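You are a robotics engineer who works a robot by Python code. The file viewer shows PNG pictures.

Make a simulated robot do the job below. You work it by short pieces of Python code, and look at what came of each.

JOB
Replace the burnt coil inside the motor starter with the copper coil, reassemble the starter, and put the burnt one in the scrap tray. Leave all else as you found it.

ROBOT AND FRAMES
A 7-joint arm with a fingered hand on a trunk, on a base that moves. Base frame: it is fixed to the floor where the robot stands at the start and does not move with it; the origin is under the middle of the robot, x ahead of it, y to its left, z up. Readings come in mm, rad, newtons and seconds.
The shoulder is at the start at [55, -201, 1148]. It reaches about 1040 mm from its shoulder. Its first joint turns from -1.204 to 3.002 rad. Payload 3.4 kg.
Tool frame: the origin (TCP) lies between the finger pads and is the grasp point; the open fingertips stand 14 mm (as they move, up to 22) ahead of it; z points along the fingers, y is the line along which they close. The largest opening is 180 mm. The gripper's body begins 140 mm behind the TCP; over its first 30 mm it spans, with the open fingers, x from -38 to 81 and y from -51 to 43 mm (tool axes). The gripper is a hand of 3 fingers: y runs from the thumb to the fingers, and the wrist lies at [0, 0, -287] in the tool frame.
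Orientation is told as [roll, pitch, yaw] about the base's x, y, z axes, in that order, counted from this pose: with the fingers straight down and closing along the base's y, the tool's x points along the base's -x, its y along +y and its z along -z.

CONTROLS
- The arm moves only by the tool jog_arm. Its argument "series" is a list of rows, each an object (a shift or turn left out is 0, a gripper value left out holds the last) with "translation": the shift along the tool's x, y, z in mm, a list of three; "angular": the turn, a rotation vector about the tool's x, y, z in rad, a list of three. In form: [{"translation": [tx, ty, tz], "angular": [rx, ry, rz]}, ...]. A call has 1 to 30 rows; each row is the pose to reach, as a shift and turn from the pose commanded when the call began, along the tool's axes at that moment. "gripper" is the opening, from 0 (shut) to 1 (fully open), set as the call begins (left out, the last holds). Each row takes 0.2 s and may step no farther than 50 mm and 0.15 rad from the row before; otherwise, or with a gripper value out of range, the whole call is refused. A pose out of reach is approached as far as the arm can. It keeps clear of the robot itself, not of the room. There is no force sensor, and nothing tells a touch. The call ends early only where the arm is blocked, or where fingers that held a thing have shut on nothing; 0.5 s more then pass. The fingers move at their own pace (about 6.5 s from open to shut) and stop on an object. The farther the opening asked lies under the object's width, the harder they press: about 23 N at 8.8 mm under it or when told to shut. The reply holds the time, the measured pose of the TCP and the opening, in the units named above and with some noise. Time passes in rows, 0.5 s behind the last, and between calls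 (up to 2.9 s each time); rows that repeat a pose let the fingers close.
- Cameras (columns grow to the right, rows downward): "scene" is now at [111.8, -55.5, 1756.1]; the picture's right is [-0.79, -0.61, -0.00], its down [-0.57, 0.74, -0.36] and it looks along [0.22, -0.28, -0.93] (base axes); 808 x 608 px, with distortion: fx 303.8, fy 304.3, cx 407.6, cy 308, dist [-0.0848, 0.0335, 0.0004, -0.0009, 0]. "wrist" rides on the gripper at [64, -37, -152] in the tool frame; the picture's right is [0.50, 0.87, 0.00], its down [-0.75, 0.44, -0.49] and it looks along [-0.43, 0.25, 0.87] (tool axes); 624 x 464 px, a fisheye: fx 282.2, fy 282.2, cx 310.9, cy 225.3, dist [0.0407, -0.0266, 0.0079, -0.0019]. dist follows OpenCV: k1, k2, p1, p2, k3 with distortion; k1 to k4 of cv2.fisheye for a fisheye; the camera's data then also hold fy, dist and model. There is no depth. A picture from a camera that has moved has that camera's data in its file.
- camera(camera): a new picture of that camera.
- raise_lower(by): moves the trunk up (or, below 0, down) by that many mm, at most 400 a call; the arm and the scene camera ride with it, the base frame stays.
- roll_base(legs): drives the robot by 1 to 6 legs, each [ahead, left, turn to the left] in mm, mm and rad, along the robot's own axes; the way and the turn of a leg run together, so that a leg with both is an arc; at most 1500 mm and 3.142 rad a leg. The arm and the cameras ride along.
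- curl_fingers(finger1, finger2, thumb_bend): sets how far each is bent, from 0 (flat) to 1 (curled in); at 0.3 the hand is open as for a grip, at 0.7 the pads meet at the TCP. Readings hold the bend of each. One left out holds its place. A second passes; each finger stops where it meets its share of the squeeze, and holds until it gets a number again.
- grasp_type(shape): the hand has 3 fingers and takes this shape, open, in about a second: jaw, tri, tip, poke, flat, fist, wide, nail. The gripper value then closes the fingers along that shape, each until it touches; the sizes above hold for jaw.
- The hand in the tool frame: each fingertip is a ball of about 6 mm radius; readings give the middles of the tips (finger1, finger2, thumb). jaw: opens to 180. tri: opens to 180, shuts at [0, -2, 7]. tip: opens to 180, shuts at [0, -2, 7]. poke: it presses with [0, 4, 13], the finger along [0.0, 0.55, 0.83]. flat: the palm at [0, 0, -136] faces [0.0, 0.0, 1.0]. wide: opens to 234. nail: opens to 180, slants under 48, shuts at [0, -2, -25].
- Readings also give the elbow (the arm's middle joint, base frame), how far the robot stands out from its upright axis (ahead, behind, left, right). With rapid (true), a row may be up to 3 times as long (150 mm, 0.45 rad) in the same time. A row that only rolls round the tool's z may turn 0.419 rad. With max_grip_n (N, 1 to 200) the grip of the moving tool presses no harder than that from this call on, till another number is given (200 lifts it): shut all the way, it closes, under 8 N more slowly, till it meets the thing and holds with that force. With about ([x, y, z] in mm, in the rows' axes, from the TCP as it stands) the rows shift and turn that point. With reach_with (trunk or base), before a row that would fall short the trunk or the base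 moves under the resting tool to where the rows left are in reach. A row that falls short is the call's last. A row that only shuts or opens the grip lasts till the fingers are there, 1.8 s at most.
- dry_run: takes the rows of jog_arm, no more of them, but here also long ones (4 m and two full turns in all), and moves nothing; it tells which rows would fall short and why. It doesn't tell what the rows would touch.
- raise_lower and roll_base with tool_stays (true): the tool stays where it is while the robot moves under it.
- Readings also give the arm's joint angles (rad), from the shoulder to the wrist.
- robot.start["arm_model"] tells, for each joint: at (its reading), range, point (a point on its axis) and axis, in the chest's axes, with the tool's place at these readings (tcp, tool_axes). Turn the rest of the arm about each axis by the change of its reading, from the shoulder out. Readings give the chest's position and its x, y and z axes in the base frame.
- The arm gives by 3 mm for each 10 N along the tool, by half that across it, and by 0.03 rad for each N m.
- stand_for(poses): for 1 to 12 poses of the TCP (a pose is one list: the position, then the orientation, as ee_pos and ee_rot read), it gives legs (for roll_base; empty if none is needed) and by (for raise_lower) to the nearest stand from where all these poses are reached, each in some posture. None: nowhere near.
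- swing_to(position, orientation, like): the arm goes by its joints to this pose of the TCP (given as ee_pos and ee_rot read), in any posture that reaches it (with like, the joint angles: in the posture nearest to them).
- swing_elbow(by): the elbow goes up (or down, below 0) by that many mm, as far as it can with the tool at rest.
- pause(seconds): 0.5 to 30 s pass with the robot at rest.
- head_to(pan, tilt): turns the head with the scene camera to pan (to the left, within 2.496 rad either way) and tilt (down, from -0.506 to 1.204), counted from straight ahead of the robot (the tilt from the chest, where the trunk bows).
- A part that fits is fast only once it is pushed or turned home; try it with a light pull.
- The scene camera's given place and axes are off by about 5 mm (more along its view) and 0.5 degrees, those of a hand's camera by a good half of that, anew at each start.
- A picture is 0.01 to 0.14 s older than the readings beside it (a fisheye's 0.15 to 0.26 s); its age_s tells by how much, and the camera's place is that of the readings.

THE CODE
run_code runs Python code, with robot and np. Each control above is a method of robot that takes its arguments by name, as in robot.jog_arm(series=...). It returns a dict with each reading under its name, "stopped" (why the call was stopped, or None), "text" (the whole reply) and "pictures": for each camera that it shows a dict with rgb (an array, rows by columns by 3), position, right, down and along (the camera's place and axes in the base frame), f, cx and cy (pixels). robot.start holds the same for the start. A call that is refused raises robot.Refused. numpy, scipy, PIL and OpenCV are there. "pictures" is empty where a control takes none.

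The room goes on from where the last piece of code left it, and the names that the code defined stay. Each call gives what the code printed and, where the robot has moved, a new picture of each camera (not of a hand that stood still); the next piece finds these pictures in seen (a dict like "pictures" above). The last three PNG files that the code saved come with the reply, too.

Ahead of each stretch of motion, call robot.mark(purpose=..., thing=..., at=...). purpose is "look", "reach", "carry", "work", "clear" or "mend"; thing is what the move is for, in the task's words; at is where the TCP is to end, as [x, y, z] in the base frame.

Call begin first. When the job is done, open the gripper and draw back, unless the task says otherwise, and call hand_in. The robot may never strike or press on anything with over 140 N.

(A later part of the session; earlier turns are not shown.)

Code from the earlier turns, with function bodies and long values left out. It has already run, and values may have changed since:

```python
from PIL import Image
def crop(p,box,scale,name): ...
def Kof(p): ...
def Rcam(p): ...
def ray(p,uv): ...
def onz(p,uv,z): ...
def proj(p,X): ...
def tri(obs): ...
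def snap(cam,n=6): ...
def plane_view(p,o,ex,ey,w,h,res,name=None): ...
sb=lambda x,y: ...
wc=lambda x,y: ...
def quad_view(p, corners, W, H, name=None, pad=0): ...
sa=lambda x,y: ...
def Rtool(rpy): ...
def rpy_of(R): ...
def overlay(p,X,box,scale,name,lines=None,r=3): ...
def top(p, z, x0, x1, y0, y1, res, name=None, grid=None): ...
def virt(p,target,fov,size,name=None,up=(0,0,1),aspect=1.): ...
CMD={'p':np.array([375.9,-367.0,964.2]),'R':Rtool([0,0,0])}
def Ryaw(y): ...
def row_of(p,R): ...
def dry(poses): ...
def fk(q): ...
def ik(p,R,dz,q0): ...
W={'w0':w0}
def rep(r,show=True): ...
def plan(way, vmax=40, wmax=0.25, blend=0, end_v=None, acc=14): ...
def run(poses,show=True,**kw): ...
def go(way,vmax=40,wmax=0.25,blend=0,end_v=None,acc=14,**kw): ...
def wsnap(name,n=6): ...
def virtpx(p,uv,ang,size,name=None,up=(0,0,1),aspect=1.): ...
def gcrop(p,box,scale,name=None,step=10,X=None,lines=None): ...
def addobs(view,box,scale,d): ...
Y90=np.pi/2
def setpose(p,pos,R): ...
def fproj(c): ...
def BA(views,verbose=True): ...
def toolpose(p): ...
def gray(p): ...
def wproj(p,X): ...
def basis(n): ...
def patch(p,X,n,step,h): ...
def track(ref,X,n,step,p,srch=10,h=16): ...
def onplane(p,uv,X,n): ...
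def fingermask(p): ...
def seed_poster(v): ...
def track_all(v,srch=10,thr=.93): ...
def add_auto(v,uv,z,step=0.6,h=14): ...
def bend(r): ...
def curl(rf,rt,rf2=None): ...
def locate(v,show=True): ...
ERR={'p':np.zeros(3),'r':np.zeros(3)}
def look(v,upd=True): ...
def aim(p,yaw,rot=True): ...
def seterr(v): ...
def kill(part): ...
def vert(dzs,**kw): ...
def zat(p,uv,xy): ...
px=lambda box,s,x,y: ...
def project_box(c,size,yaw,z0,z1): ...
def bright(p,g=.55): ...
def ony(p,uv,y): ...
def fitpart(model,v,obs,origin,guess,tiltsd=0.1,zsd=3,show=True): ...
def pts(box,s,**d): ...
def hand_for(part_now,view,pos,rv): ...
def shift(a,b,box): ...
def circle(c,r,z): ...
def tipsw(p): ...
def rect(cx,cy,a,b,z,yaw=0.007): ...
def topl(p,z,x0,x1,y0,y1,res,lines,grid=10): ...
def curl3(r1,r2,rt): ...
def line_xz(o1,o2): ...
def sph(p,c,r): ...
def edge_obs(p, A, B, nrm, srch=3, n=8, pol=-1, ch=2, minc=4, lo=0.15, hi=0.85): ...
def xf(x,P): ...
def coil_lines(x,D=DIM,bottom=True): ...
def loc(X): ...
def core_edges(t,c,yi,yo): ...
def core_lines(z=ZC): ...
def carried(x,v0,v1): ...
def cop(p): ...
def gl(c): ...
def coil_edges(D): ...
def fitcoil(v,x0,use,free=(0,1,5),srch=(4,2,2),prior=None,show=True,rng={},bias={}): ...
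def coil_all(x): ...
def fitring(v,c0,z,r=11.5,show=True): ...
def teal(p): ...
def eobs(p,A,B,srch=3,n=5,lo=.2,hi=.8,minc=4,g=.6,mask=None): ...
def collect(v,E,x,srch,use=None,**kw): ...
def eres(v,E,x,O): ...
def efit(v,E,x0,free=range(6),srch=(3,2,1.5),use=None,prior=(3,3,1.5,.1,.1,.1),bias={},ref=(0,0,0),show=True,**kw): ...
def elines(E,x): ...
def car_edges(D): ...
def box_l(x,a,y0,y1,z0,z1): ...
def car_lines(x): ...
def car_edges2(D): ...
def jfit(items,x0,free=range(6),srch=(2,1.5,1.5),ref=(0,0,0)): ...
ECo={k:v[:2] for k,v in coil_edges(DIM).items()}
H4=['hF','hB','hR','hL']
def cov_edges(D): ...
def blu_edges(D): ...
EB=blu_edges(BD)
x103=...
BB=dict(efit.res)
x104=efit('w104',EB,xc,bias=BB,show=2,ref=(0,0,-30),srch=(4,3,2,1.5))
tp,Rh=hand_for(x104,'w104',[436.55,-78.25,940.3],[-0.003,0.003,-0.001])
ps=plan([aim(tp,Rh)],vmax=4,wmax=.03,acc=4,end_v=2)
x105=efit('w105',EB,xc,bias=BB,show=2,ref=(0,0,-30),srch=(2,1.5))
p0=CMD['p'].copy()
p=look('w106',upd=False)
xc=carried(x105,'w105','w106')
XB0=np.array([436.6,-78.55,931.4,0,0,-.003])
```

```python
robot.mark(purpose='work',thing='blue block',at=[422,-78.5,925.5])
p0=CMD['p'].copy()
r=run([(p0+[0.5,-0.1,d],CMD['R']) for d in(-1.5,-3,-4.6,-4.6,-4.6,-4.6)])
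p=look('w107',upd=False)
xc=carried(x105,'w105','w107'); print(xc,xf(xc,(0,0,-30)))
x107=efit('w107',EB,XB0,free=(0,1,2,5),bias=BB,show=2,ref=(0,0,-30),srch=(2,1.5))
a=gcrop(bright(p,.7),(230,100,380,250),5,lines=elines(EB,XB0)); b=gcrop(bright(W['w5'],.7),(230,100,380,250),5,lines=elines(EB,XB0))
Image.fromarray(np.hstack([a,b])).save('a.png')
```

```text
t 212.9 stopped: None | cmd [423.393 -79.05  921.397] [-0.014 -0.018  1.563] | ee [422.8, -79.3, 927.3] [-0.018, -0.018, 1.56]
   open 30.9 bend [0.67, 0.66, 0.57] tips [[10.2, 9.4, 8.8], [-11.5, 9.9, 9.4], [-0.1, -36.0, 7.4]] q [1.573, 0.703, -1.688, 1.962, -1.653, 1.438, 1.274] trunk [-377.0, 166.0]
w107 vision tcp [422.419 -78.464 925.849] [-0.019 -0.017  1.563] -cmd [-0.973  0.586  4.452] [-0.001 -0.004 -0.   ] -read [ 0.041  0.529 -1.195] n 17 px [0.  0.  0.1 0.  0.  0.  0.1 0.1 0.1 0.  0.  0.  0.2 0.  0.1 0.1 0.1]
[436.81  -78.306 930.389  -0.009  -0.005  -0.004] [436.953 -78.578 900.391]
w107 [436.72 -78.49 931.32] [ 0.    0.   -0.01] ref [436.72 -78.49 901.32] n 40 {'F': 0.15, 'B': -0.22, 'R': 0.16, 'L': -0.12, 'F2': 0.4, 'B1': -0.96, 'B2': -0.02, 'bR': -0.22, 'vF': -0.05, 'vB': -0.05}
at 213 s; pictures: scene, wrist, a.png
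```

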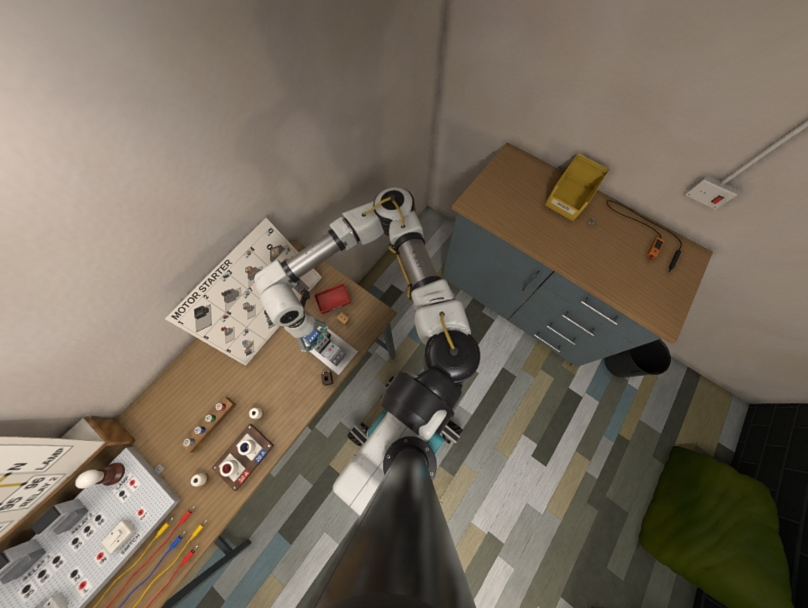

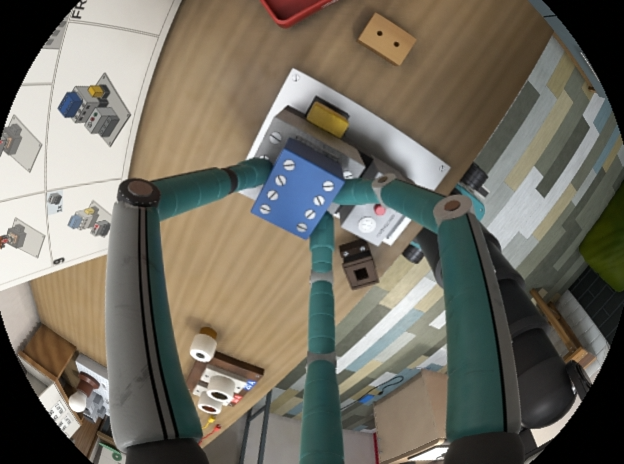

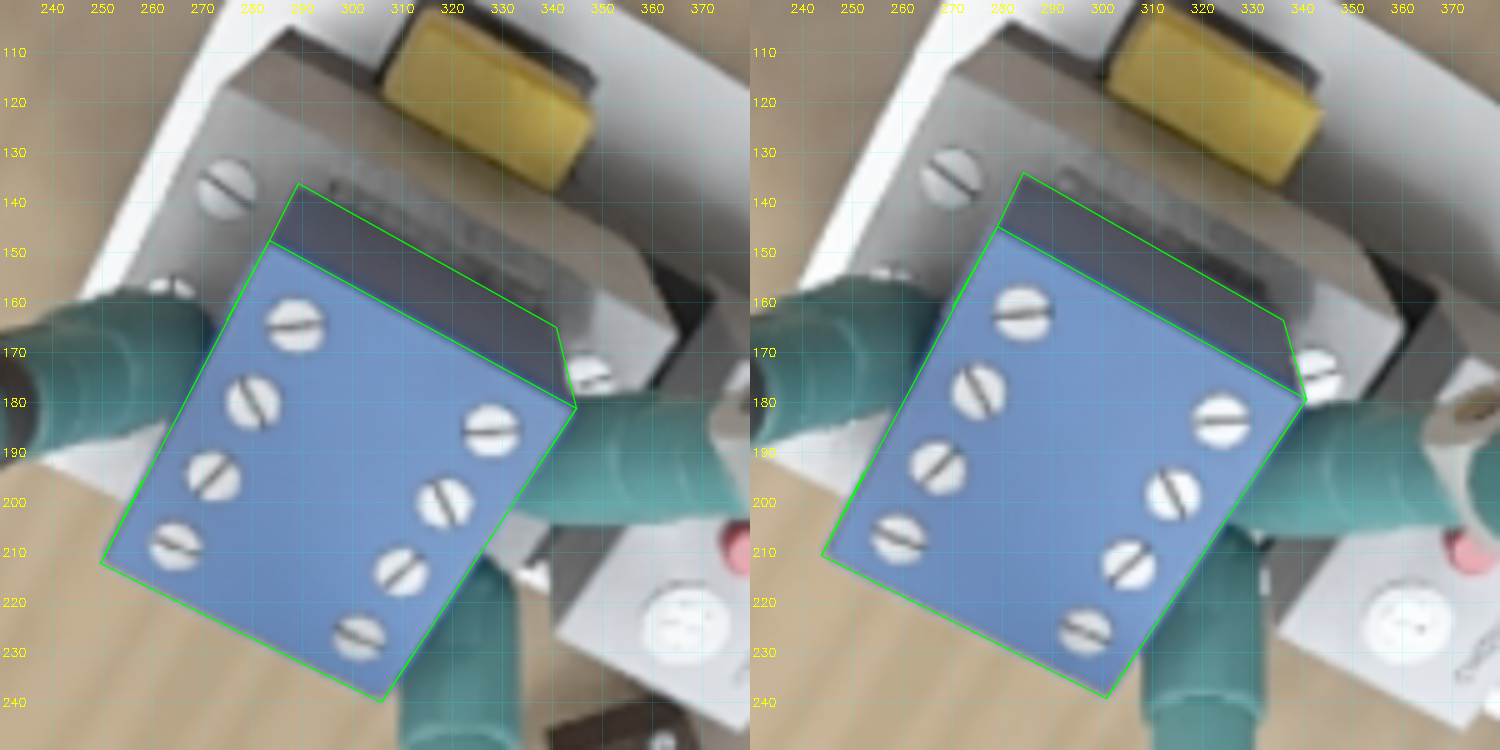

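```python
p0=CMD['p'].copy()
r=run([(np.r_[p0[:2],z_],CMD['R']) for z_ in(924,926,927.4,927.4,927.4,927.4)])
p=look('w108',upd=False)
xc=carried(x105,'w105','w108'); print(xc,xf(xc,(0,0,-30)))
x108=efit('w108',EB,XB0,free=(0,1,2,5),bias=BB,show=2,ref=(0,0,-30),srch=(2,1.5))
a=gcrop(bright(p,.7),(230,100,380,250),5,lines=elines(EB,XB0)); b=gcrop(bright(W['w107'],.7),(230,100,380,250),5,lines=elines(EB,XB0))
Image.fromarray(np.hstack([a,b])).save('a.png')
```

```text
t 214.2 stopped: None | cmd [423.393 -79.05  927.4  ] [-0.014 -0.018  1.563] | ee [423.5, -79.5, 928.3] [-0.016, -0.018, 1.562]
   open 31.0 bend [0.67, 0.66, 0.57] tips [[10.2, 9.4, 8.8], [-11.5, 9.9, 9.4], [-0.1, -36.0, 7.4]] q [1.574, 0.705, -1.686, 1.963, -1.648, 1.44, 1.274] trunk [-377.0, 166.0]
w108 vision tcp [422.471 -78.588 926.78 ] [-0.016 -0.017  1.564] -cmd [-0.921  0.462 -0.62 ] [-0.001 -0.001  0.   ] -read [-0.933  0.11  -0.851] n 18 px [0.  0.  0.  0.  0.  0.  0.1 0.1 0.  0.1 0.  0.1 0.1 0.  0.1 0.1 0.1 0. ]
[436.876 -78.42  931.277  -0.009  -0.002  -0.003] [436.929 -78.69  901.278]
w108 [436.64 -78.4  931.  ] [ 0.     0.    -0.015] ref [436.64 -78.4  901.  ] n 40 {'F': 0.14, 'B': 0.03, 'R': 0.07, 'L': -0.17, 'F2': 0.43, 'B1': 0.08, 'B2': -0.12, 'bR': -0.38, 'vF': 0.05, 'vB': 0.12}
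at 214 s; pictures: scene, wrist, a.png
```

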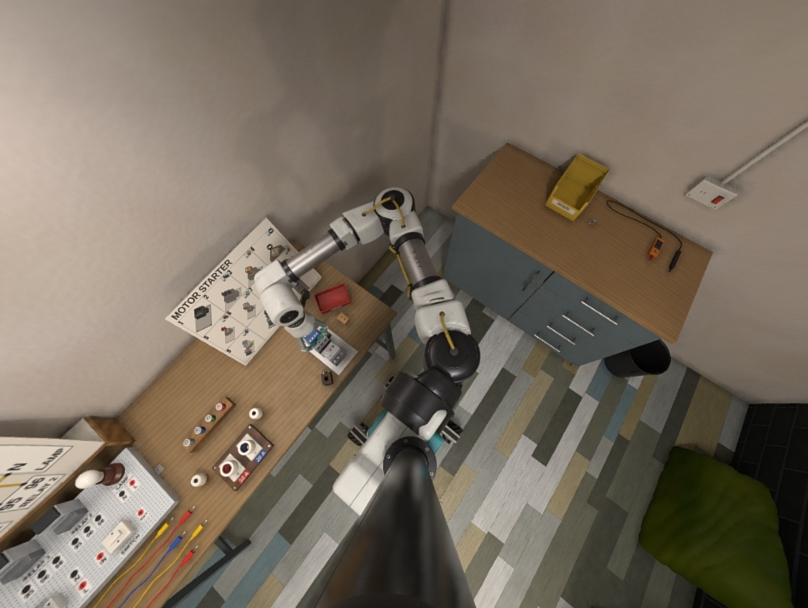

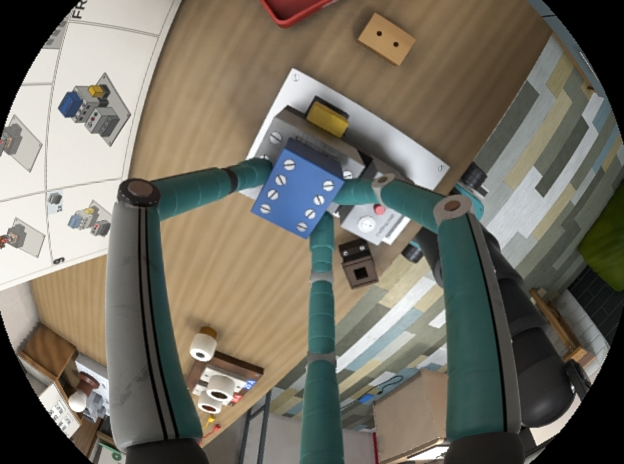

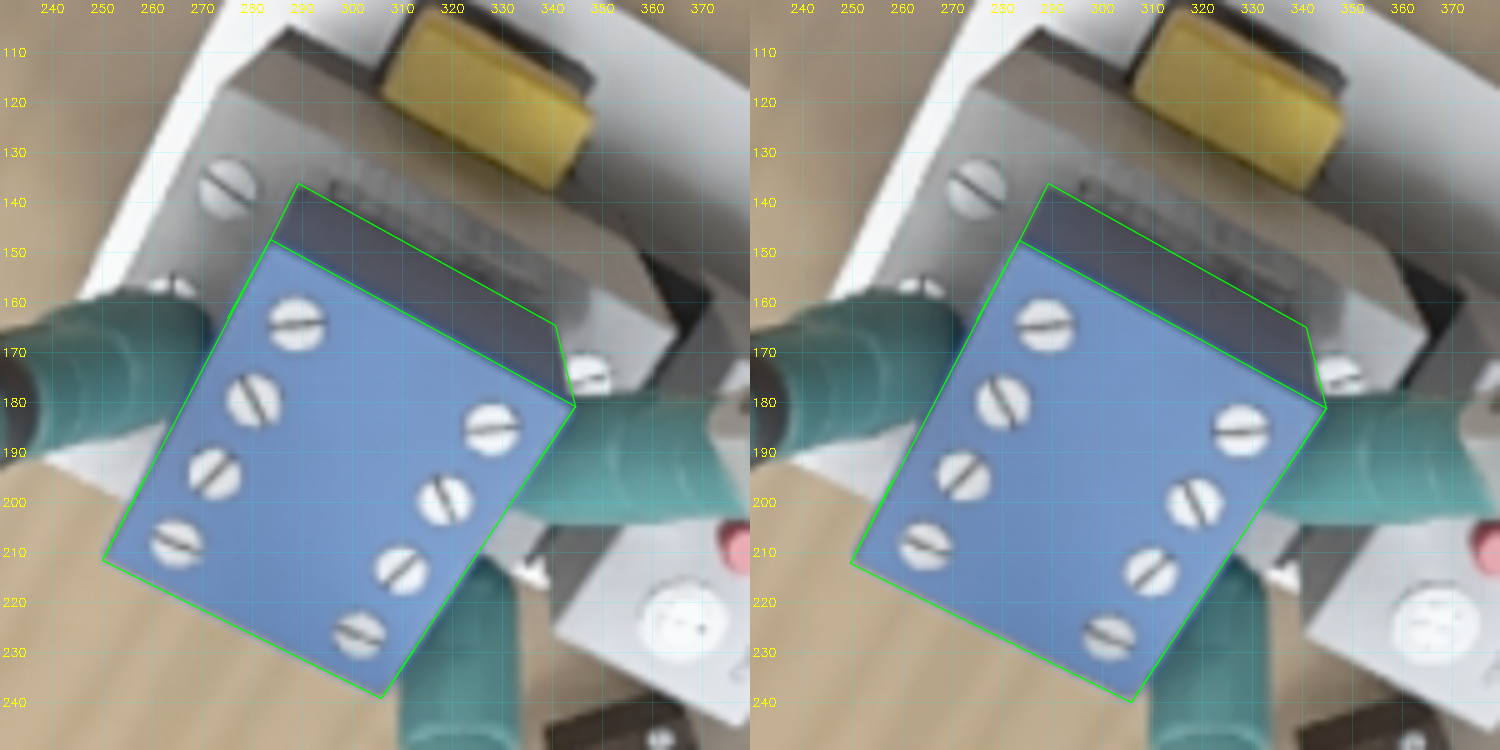

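```python
robot.mark(purpose='clear',thing='blue block',at=[422,-78.5,960])
r=curl(23,47)
p=look('w109',upd=False)
efit('w109',EB,XB0,free=(0,1,2,5),show=2,srch=(2,1.5)); efit('w4',EB,XB0,free=(0,1,2,5),show=2,srch=(2,1.5))
c=onz(W['w61'],np.array([[338.5,299]]),846.7); print(c)
xo=np.r_[np.ravel(c),0,0,np.radians(-42)]
for v in('w61','w72','w90','w91'): x_=efit(v,ECo,xo,free=(0,1,5),use=H4+['fF','fL'],srch=(4,3,2,1.5),g=.45)
xo=efit('w61',ECo,xo,free=(0,1,5),use=H4+['fF','fL'],srch=(4,3,2,1.5),g=.45)
ims=[]
for v in('w61','w91','w109'):
    p=W[v]; u=wproj(p,xo[None,:3])[0]; b=(int(u[0])-55,max(0,int(u[1])-55),int(u[0])+55,max(0,int(u[1])-55)+110)
    ims.append(gcrop(bright(p,.55),b,5,lines=coil_all(xo)))
Image.fromarray(np.hstack(ims)).save('a.png')
ims=[top(W['w64'],z_,440,610,-320,-150,4,grid=20) for z_ in(822,845)]
Image.fromarray(np.hstack(ims)).save('b.png')
```

```text
t 215.3 stopped: None | cmd [423.393 -79.05  927.4  ] [-0.014 -0.018  1.563] | ee [423.6, -80.3, 928.6] [-0.018, -0.019, 1.562]
   open 50.4 bend [0.62, 0.62, 0.51] tips [[21.3, 12.9, 8.0], [-20.8, 13.0, 8.4], [-0.3, -49.0, 7.8]] q [1.576, 0.705, -1.684, 1.963, -1.649, 1.442, 1.274] trunk [-377.0, 166.0]
w109 vision tcp [423.412 -78.796 928.219] [-0.02  -0.017  1.563] -cmd [0.02  0.253 0.819] [-0.    -0.006 -0.   ] -read [ 0.043  0.646 -0.855] n 18 px [0.  0.  0.  0.  0.1 0.1 0.  0.  0.  0.1 0.1 0.1 0.1 0.2 0.  0.1 0.  0.1]
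w109 [436.86 -78.8  932.3 ] [ 0.     0.    -0.003] ref [436.86 -78.8  932.3 ] n 47 {'F': 0.22, 'B': -0.39, 'R': 0.14, 'L': -0.64, 'F1': 0.44, 'B1': -0.29, 'B2': 0.06, 'bR': -0.55, 'vF': 0.07, 'vB': -0.22}
w4 [436.59 -78.56 931.63] [ 0.     0.    -0.003] ref [436.59 -78.56 931.63] n 54 {'F': 0.28, 'B': -0.21, 'R': 0.17, 'L': -0.54, 'F1': -0.02, 'F2': 0.28, 'B1': 0.59, 'B2': -0.21, 'bR': -0.97, 'vF': 0.2, 'vB': 0.31}
[325.96    0.109 846.7  ]
w61 [325.47  -0.2  846.7 ] [ 0.     0.    -0.684] ref [325.47  -0.2  846.7 ] n 30 0.2
w72 [325.    -0.02 846.7 ] [ 0.     0.    -0.692] ref [325.    -0.02 846.7 ] n 28 0.35
w90 [325.8   -2.33 846.7 ] [ 0.    0.   -0.69] ref [325.8   -2.33 846.7 ] n 30 0.2
w91 [325.83  -2.08 846.7 ] [ 0.     0.    -0.684] ref [325.83  -2.08 846.7 ] n 30 0.15
w61 [325.47  -0.2  846.7 ] [ 0.     0.    -0.684] ref [325.47  -0.2  846.7 ] n 30 0.2
at 215 s; pictures: scene, wrist, a.png, b.png
```

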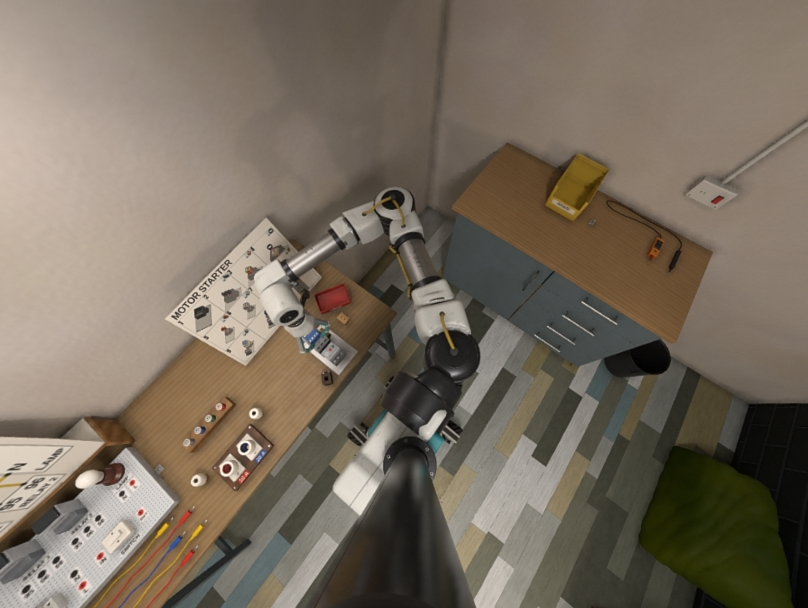

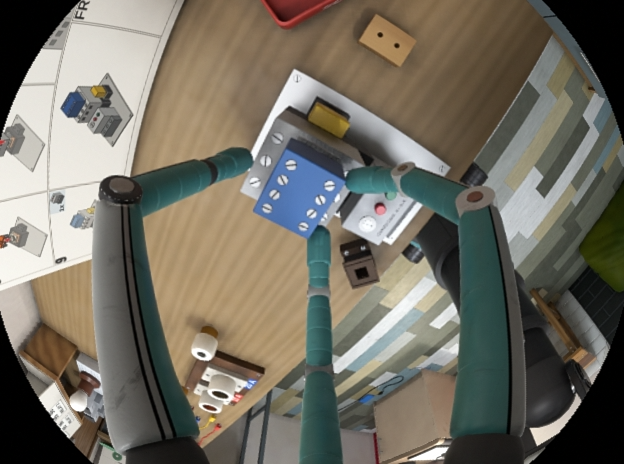

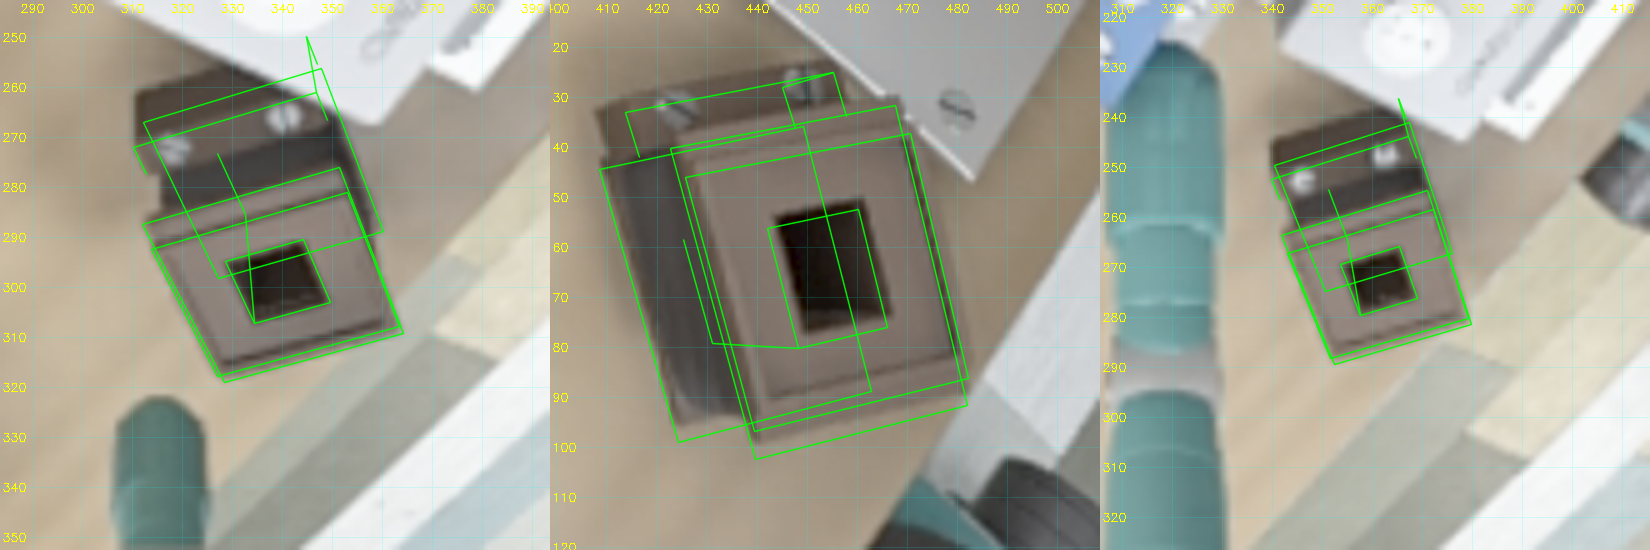

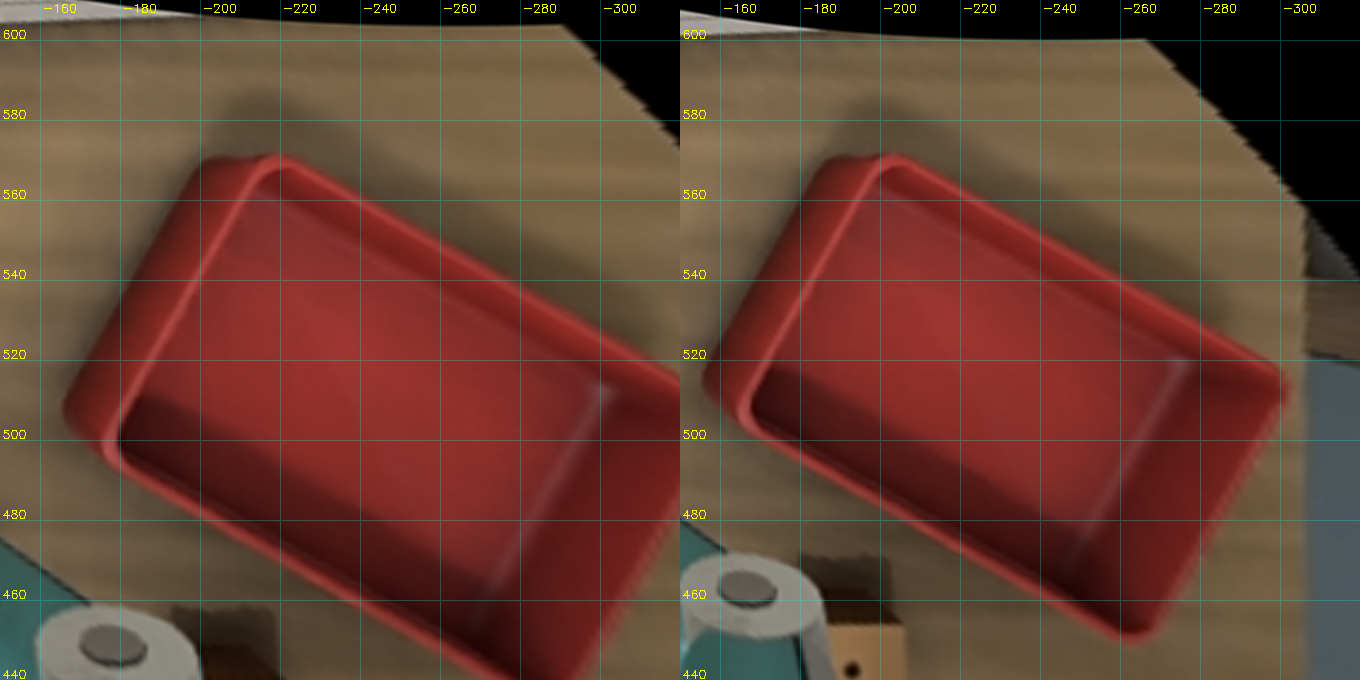

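```python
yo=xo[5]; eo=np.array([np.cos(yo),np.sin(yo),0])
GO=xo[:3]-16.0*eo; GO[2]=850.6
robot.mark(purpose='reach',thing='burnt coil',at=[float(v) for v in GO])
ERR['p']=np.array([-0.5,0.6,0.5]); ERR['r']=np.array([0,-0.002,0.002])
dry([(GO+[0,0,30],Y90+yo),(GO,Y90+yo),([350,-130,940],Y90),([499,-245,853],Y90+np.radians(48))]);
p0=CMD['p'].copy()
ps=plan([(p0+[0,0,34],CMD['R']),aim([345,-10,940],Y90+yo*.8),aim(GO+[0,0,28],Y90+yo)],vmax=32,wmax=0.13,blend=14,acc=10,end_v=7)
print(np.round([q for q,_ in ps]))
r=run(ps+[ps[-1]])
p=look('w110')
x110=efit('w110',ECo,xo,free=(0,1,5),use=H4+['fF','fL'],srch=(4,3,2,1.5),g=.45)
gcrop(bright(p,.6),(180,80,420,280),5,'a.png',lines=coil_all(x110),X=tipsw(p)); print(tipsw(p))
```

```text
every row is in reach
fingertips at the last pose, as now bent (base frame): [[506.0, -269.0, 847.0], [475.0, -241.0, 847.0], [532.0, -209.0, 847.0]]
[[423. -79. 933.]
 [423. -79. 947.]
 [418. -74. 959.]
 [401. -60. 955.]
 [385. -45. 950.]
 [368. -30. 946.]
 [351. -16. 941.]
 [337.  -5. 923.]
 [327.   1. 904.]
 [320.   5. 890.]
 [315.   8. 881.]
 [314.   9. 878.]]
t 218.2 stopped: None | cmd [313.569   9.312 878.1  ] [0.002 0.001 0.885] | ee [314.1, 9.5, 880.9] [0.0, 0.005, 0.886]
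   open 50.2 bend [0.62, 0.62, 0.51] tips [[21.3, 12.9, 8.0], [-21.0, 11.7, 8.1], [0.9, -49.2, 5.7]] q [1.484, 0.424, -1.749, 2.093, -1.77, 1.433, 2.377] trunk [-377.0, 166.0]
w110 vision tcp [312.619  11.458 879.625] [0.    0.003 0.888] -cmd [-0.951  2.146  1.525] [-0.002  0.     0.003] -read [-0.989  1.24  -0.01 ] n 6 px [0.3 0.2 0.1 0.  0.2 0.1]
w110 [325.48  -0.07 846.7 ] [ 0.    0.   -0.69] ref [325.48  -0.07 846.7 ] n 30 0.21
[[287.556   2.438 872.548]
 [317.042  36.809 872.304]
 [351.55  -21.367 874.767]]
at 218 s; pictures: scene, wrist, a.png
```

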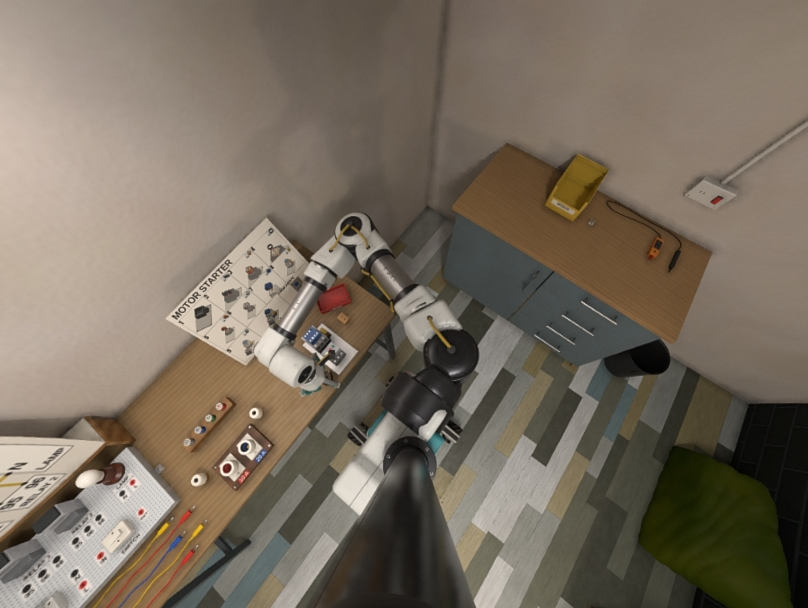

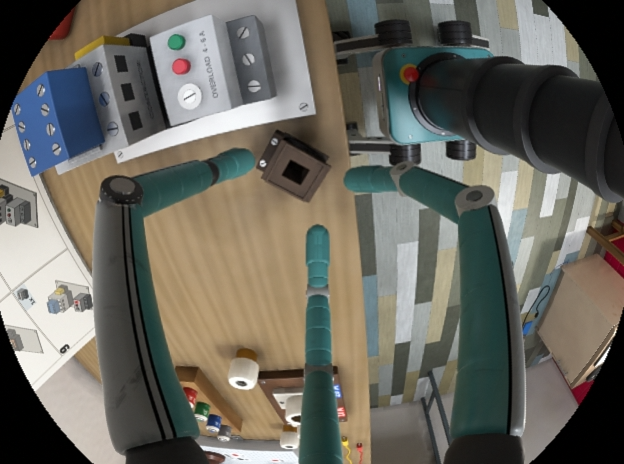

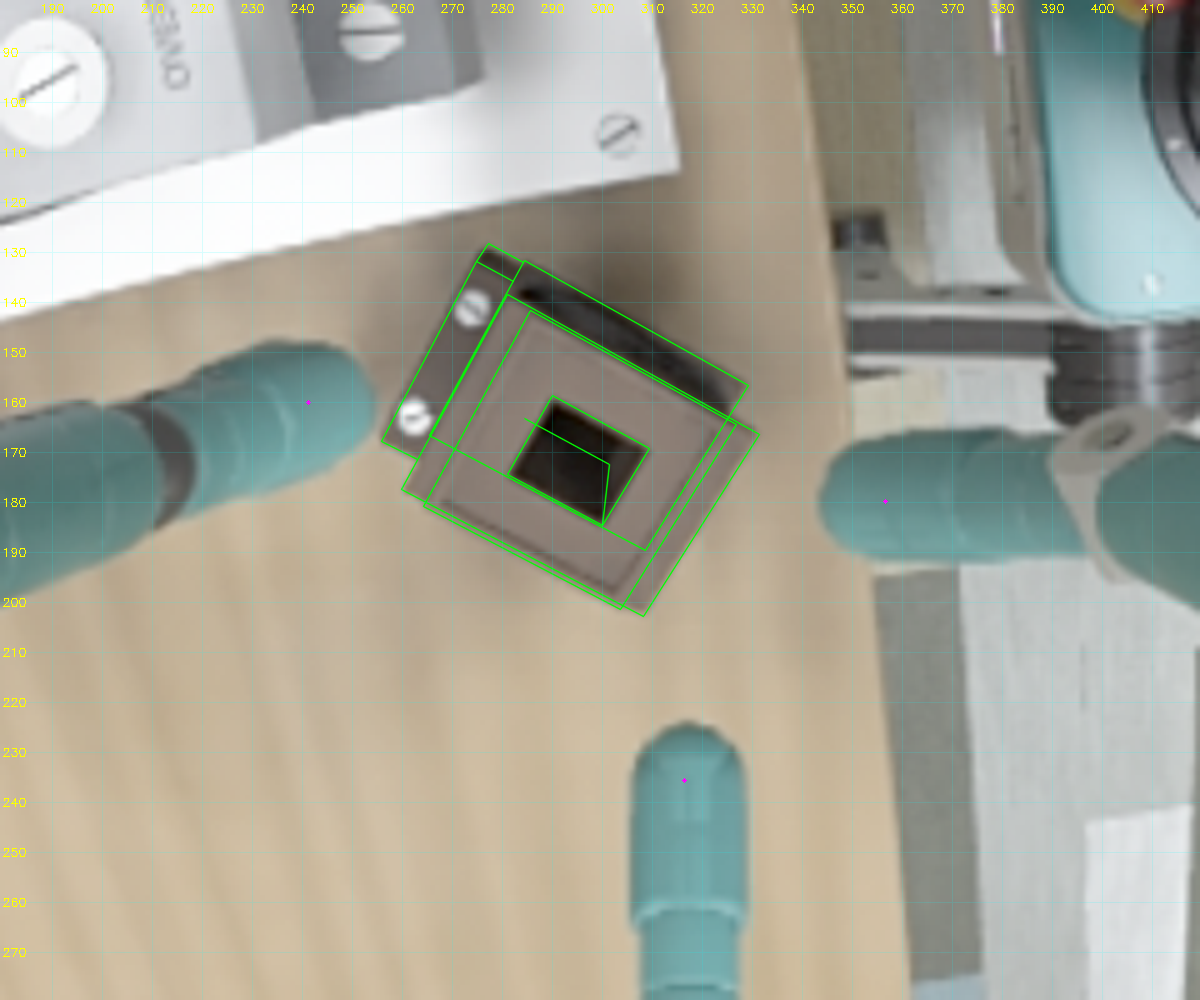

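```python
p0=CMD['p'].copy()
ps=plan([(np.r_[p0[:2]+[0.4,-1.1],849.0],CMD['R'])],vmax=13,acc=10,end_v=4)
r=run(ps)
p=look('w111',upd=False)
x111=efit('w111',ECo,x110,free=(0,1,5),use=H4+['fF','fL'],srch=(4,3,2,1.5),g=.45)
t,Rt=toolpose(p); it=Rt.T@(x111[:3]-t); print('in tool',it)
if abs(it[0])<2 and abs(it[1]+16.2)<2:
    r=curl(9,32)
    p=look('w112',upd=False)
    x112=efit('w112',ECo,x111,free=(0,1,5),use=H4+['fL'],srch=(6,4,3,2,1.5),g=.45)
    t,Rt=toolpose(p); print('in tool',Rt.T@(x112[:3]-t))
    gcrop(bright(p,.6),(220,120,370,250),8,'a.png',lines=coil_all(x112),X=tipsw(p))
```

```text
t 219.7 stopped: None | cmd [313.969   8.212 849.   ] [0.002 0.001 0.885] | ee [314.1, 8.4, 849.5] [0.0, 0.005, 0.886]
   open 50.2 bend [0.62, 0.62, 0.51] tips [[21.3, 12.9, 8.0], [-21.0, 11.7, 8.1], [0.9, -49.2, 5.7]] q [1.436, 0.424, -1.782, 2.066, -1.831, 1.403, 2.365] trunk [-377.0, 166.0]
w111 vision tcp [312.882   9.61  849.932] [0.003 0.004 0.888] -cmd [-1.087  1.398  0.932] [-0.001  0.003  0.003] -read [-0.884  1.42  -0.123] n 3 px [0.1 0.1 0.1]
w111 [325.63  -0.21 846.7 ] [ 0.     0.    -0.694] ref [325.63  -0.21 846.7 ] n 27 0.19
in tool [ -0.429 -16.094   3.177]
t 220.8 stopped: None | cmd [313.969   8.212 849.   ] [0.002 0.001 0.885] | ee [314.2, 8.4, 849.5] [0.0, 0.003, 0.886]
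   open 31.1 bend [0.68, 0.68, 0.56] tips [[8.2, 6.6, 7.4], [-8.4, 5.6, 7.7], [-0.4, -38.6, 7.2]] q [1.436, 0.424, -1.784, 2.066, -1.831, 1.403, 2.367] trunk [-377.0, 166.0]
w112 vision tcp [312.884   9.593 849.639] [0.003 0.004 0.888] -cmd [-1.085  1.381  0.639] [-0.001  0.003  0.003] -read [-0.947  1.405 -0.47 ] n 3 px [0.1 0.1 0.1]
w112 [325.36   0.97 846.7 ] [ 0.     0.    -0.697] ref [325.36   0.97 846.7 ] n 20 0.22
in tool [ -1.202 -15.127   2.884]
at 221 s; pictures: scene, wrist, a.png
```

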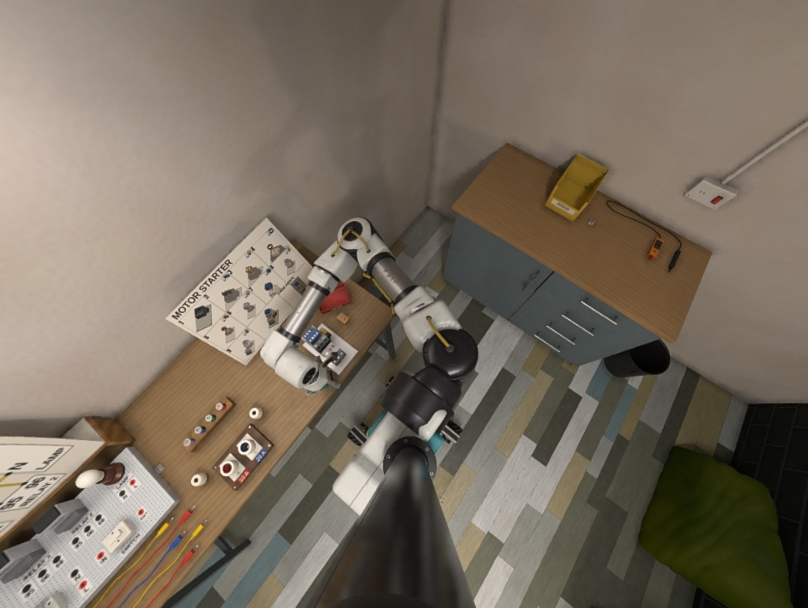

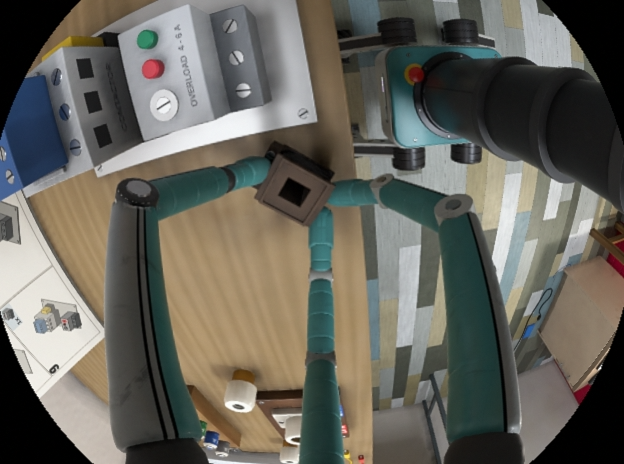

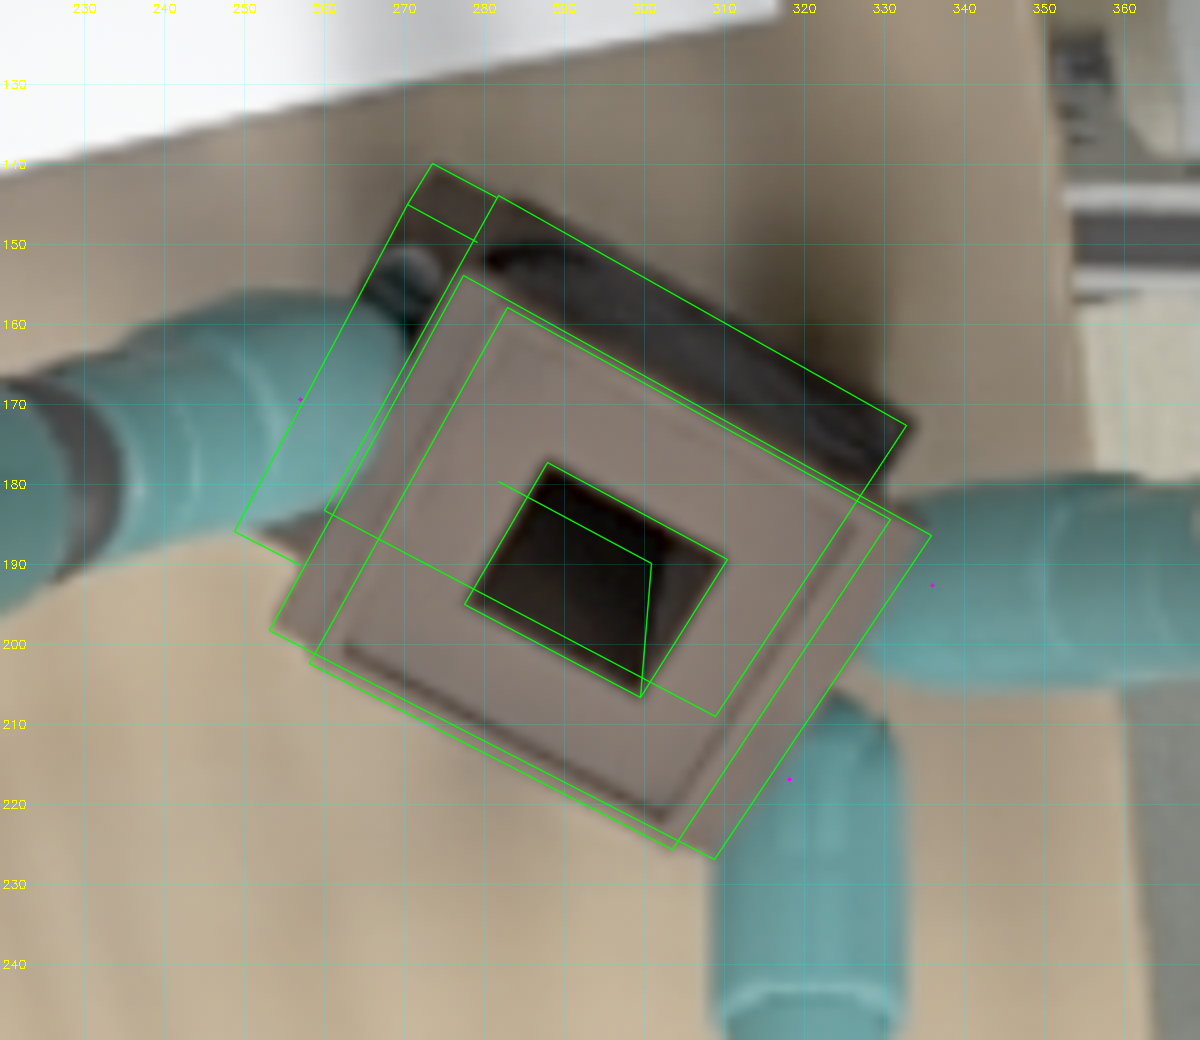

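```python
YT=Y90+np.radians(48); GT=np.array([499.1,-246.5,852.5])
robot.mark(purpose='carry',thing='burnt coil',at=[float(v) for v in GT])
ERR['p']=np.array([-0.6,0.6,0.5]); ERR['r']=np.array([0,-0.002,0.002])
p0=CMD['p'].copy()
ps=plan([(p0+[2,0,82],CMD['R']),aim([342,-140,936],Y90),aim([490,-240,910],YT),aim(GT+[0,0,30],YT)],vmax=34,wmax=0.135,blend=30,acc=8,end_v=7)
print(len(ps)); print(np.round([q for q,_ in ps]))
r=run(ps+[ps[-1]])
p=look('w113')
ims=[top(p,z_,430,600,-320,-150,4,grid=20) for z_ in(822,845)]
Image.fromarray(np.hstack(ims)).save('b.png')
xc=carried(x112,'w112','w113'); print(xc)
```

```text
19
[[ 314.    8.  854.]
 [ 314.    8.  866.]
 [ 315.    8.  887.]
 [ 316.    7.  914.]
 [ 319.   -9.  930.]
 [ 324.  -37.  932.]
 [ 329.  -66.  933.]
 [ 335.  -95.  934.]
 [ 340. -124.  935.]
 [ 354. -147.  933.]
 [ 377. -164.  929.]
 [ 401. -180.  925.]
 [ 424. -196.  921.]
 [ 448. -212.  917.]
 [ 470. -227.  913.]
 [ 487. -238.  908.]
 [ 495. -244.  896.]
 [ 498. -246.  886.]
 [ 500. -247.  882.]]
t 225.4 stopped: None | cmd [ 499.7 -247.1  882. ] [ 0.001 -0.001  2.407] | ee [499.5, -247.4, 883.3] [-0.001, 0.0, 2.41]
   open 31.0 bend [0.69, 0.68, 0.56] tips [[8.2, 6.6, 7.4], [-9.0, 5.8, 6.6], [-0.4, -38.6, 7.2]] q [1.562, 0.979, -1.775, 1.728, -1.634, 1.346, -0.08] trunk [-377.0, 166.0]
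w113 vision tcp [ 498.84  -248.173  883.076] [-0.002  0.003  2.411] -cmd [-0.86  -1.073  1.076] [-0.001 -0.006  0.004] -read [-0.148 -1.222  0.3  ] n 9 px [0.5 0.2 0.  0.  0.5 0.3 0.1 0.  0.3]
[ 508.053 -236.11   880.211    0.003   -0.004    0.826]
at 225 s; pictures: scene, wrist, b.png
```

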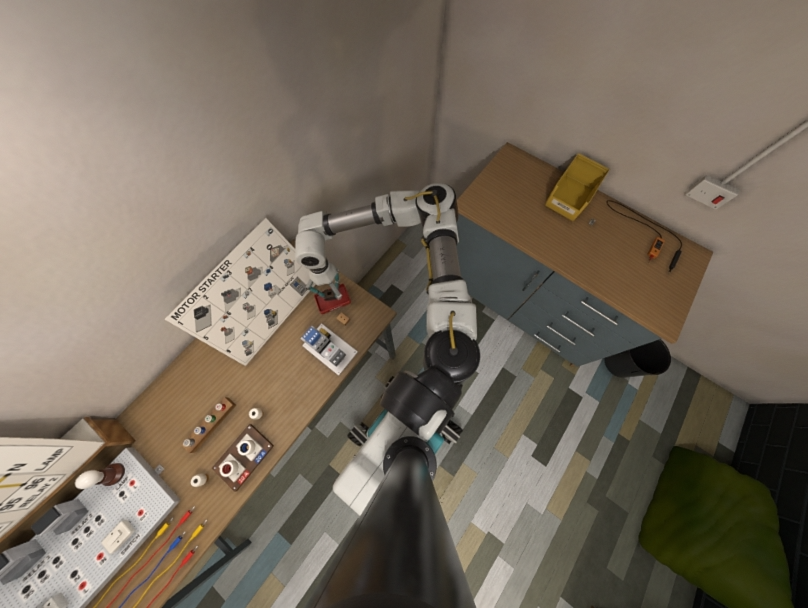

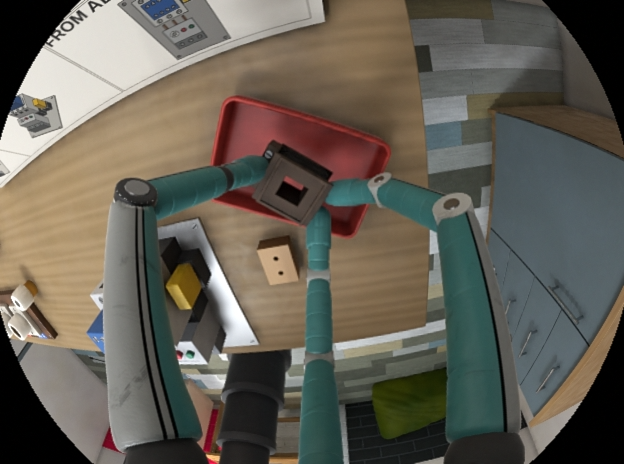

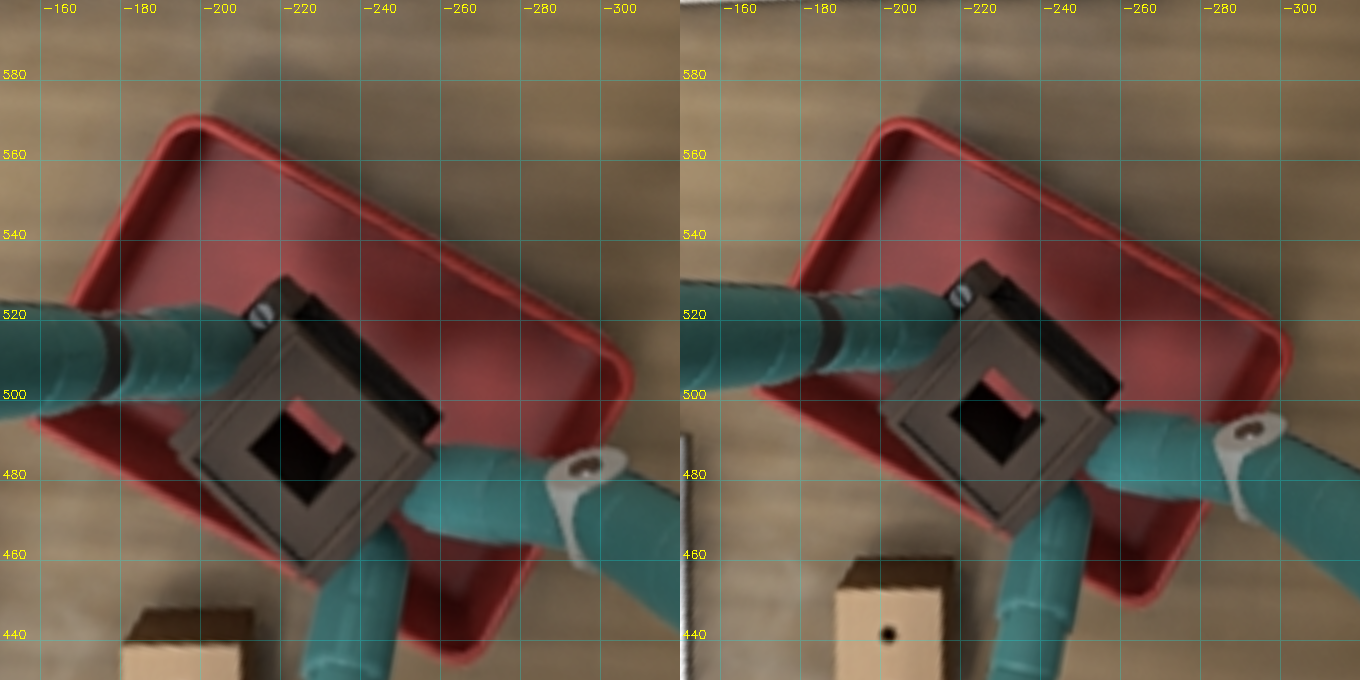

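```python
p0=CMD['p'].copy()
ps=plan([(np.r_[p0[:2]+[1,1],851.3],CMD['R'])],vmax=10,acc=8,end_v=2.5)
r=run(ps+[ps[-1]]*2)
p=look('w114',upd=False)
print(shift('w113','w114',(270,170,320,215)))
gcrop(bright(p,.6),(200,100,400,260),6,'a.png');
```

```text
t 227.0 stopped: None | cmd [ 500.7 -246.1  851.3] [ 0.001 -0.001  2.407] | ee [500.9, -246.9, 853.7] [-0.001, 0.0, 2.41]
   open 31.0 bend [0.69, 0.68, 0.56] tips [[8.2, 6.6, 7.4], [-9.0, 5.8, 6.6], [-0.4, -38.6, 7.2]] q [1.513, 0.963, -1.785, 1.698, -1.663, 1.299, -0.084] trunk [-377.0, 166.0]
w114 vision tcp [ 500.259 -247.523  852.902] [-0.     0.003  2.409] -cmd [-0.441 -1.423  1.602] [-0.002 -0.004  0.003] -read [-0.014 -0.719 -0.753] n 7 px [0.3 0.1 0.1 0.4 0.2 0.2 0.1]
(array([ 0.35, -1.  ]), 0.79)
at 227 s; pictures: scene, wrist, a.png
```

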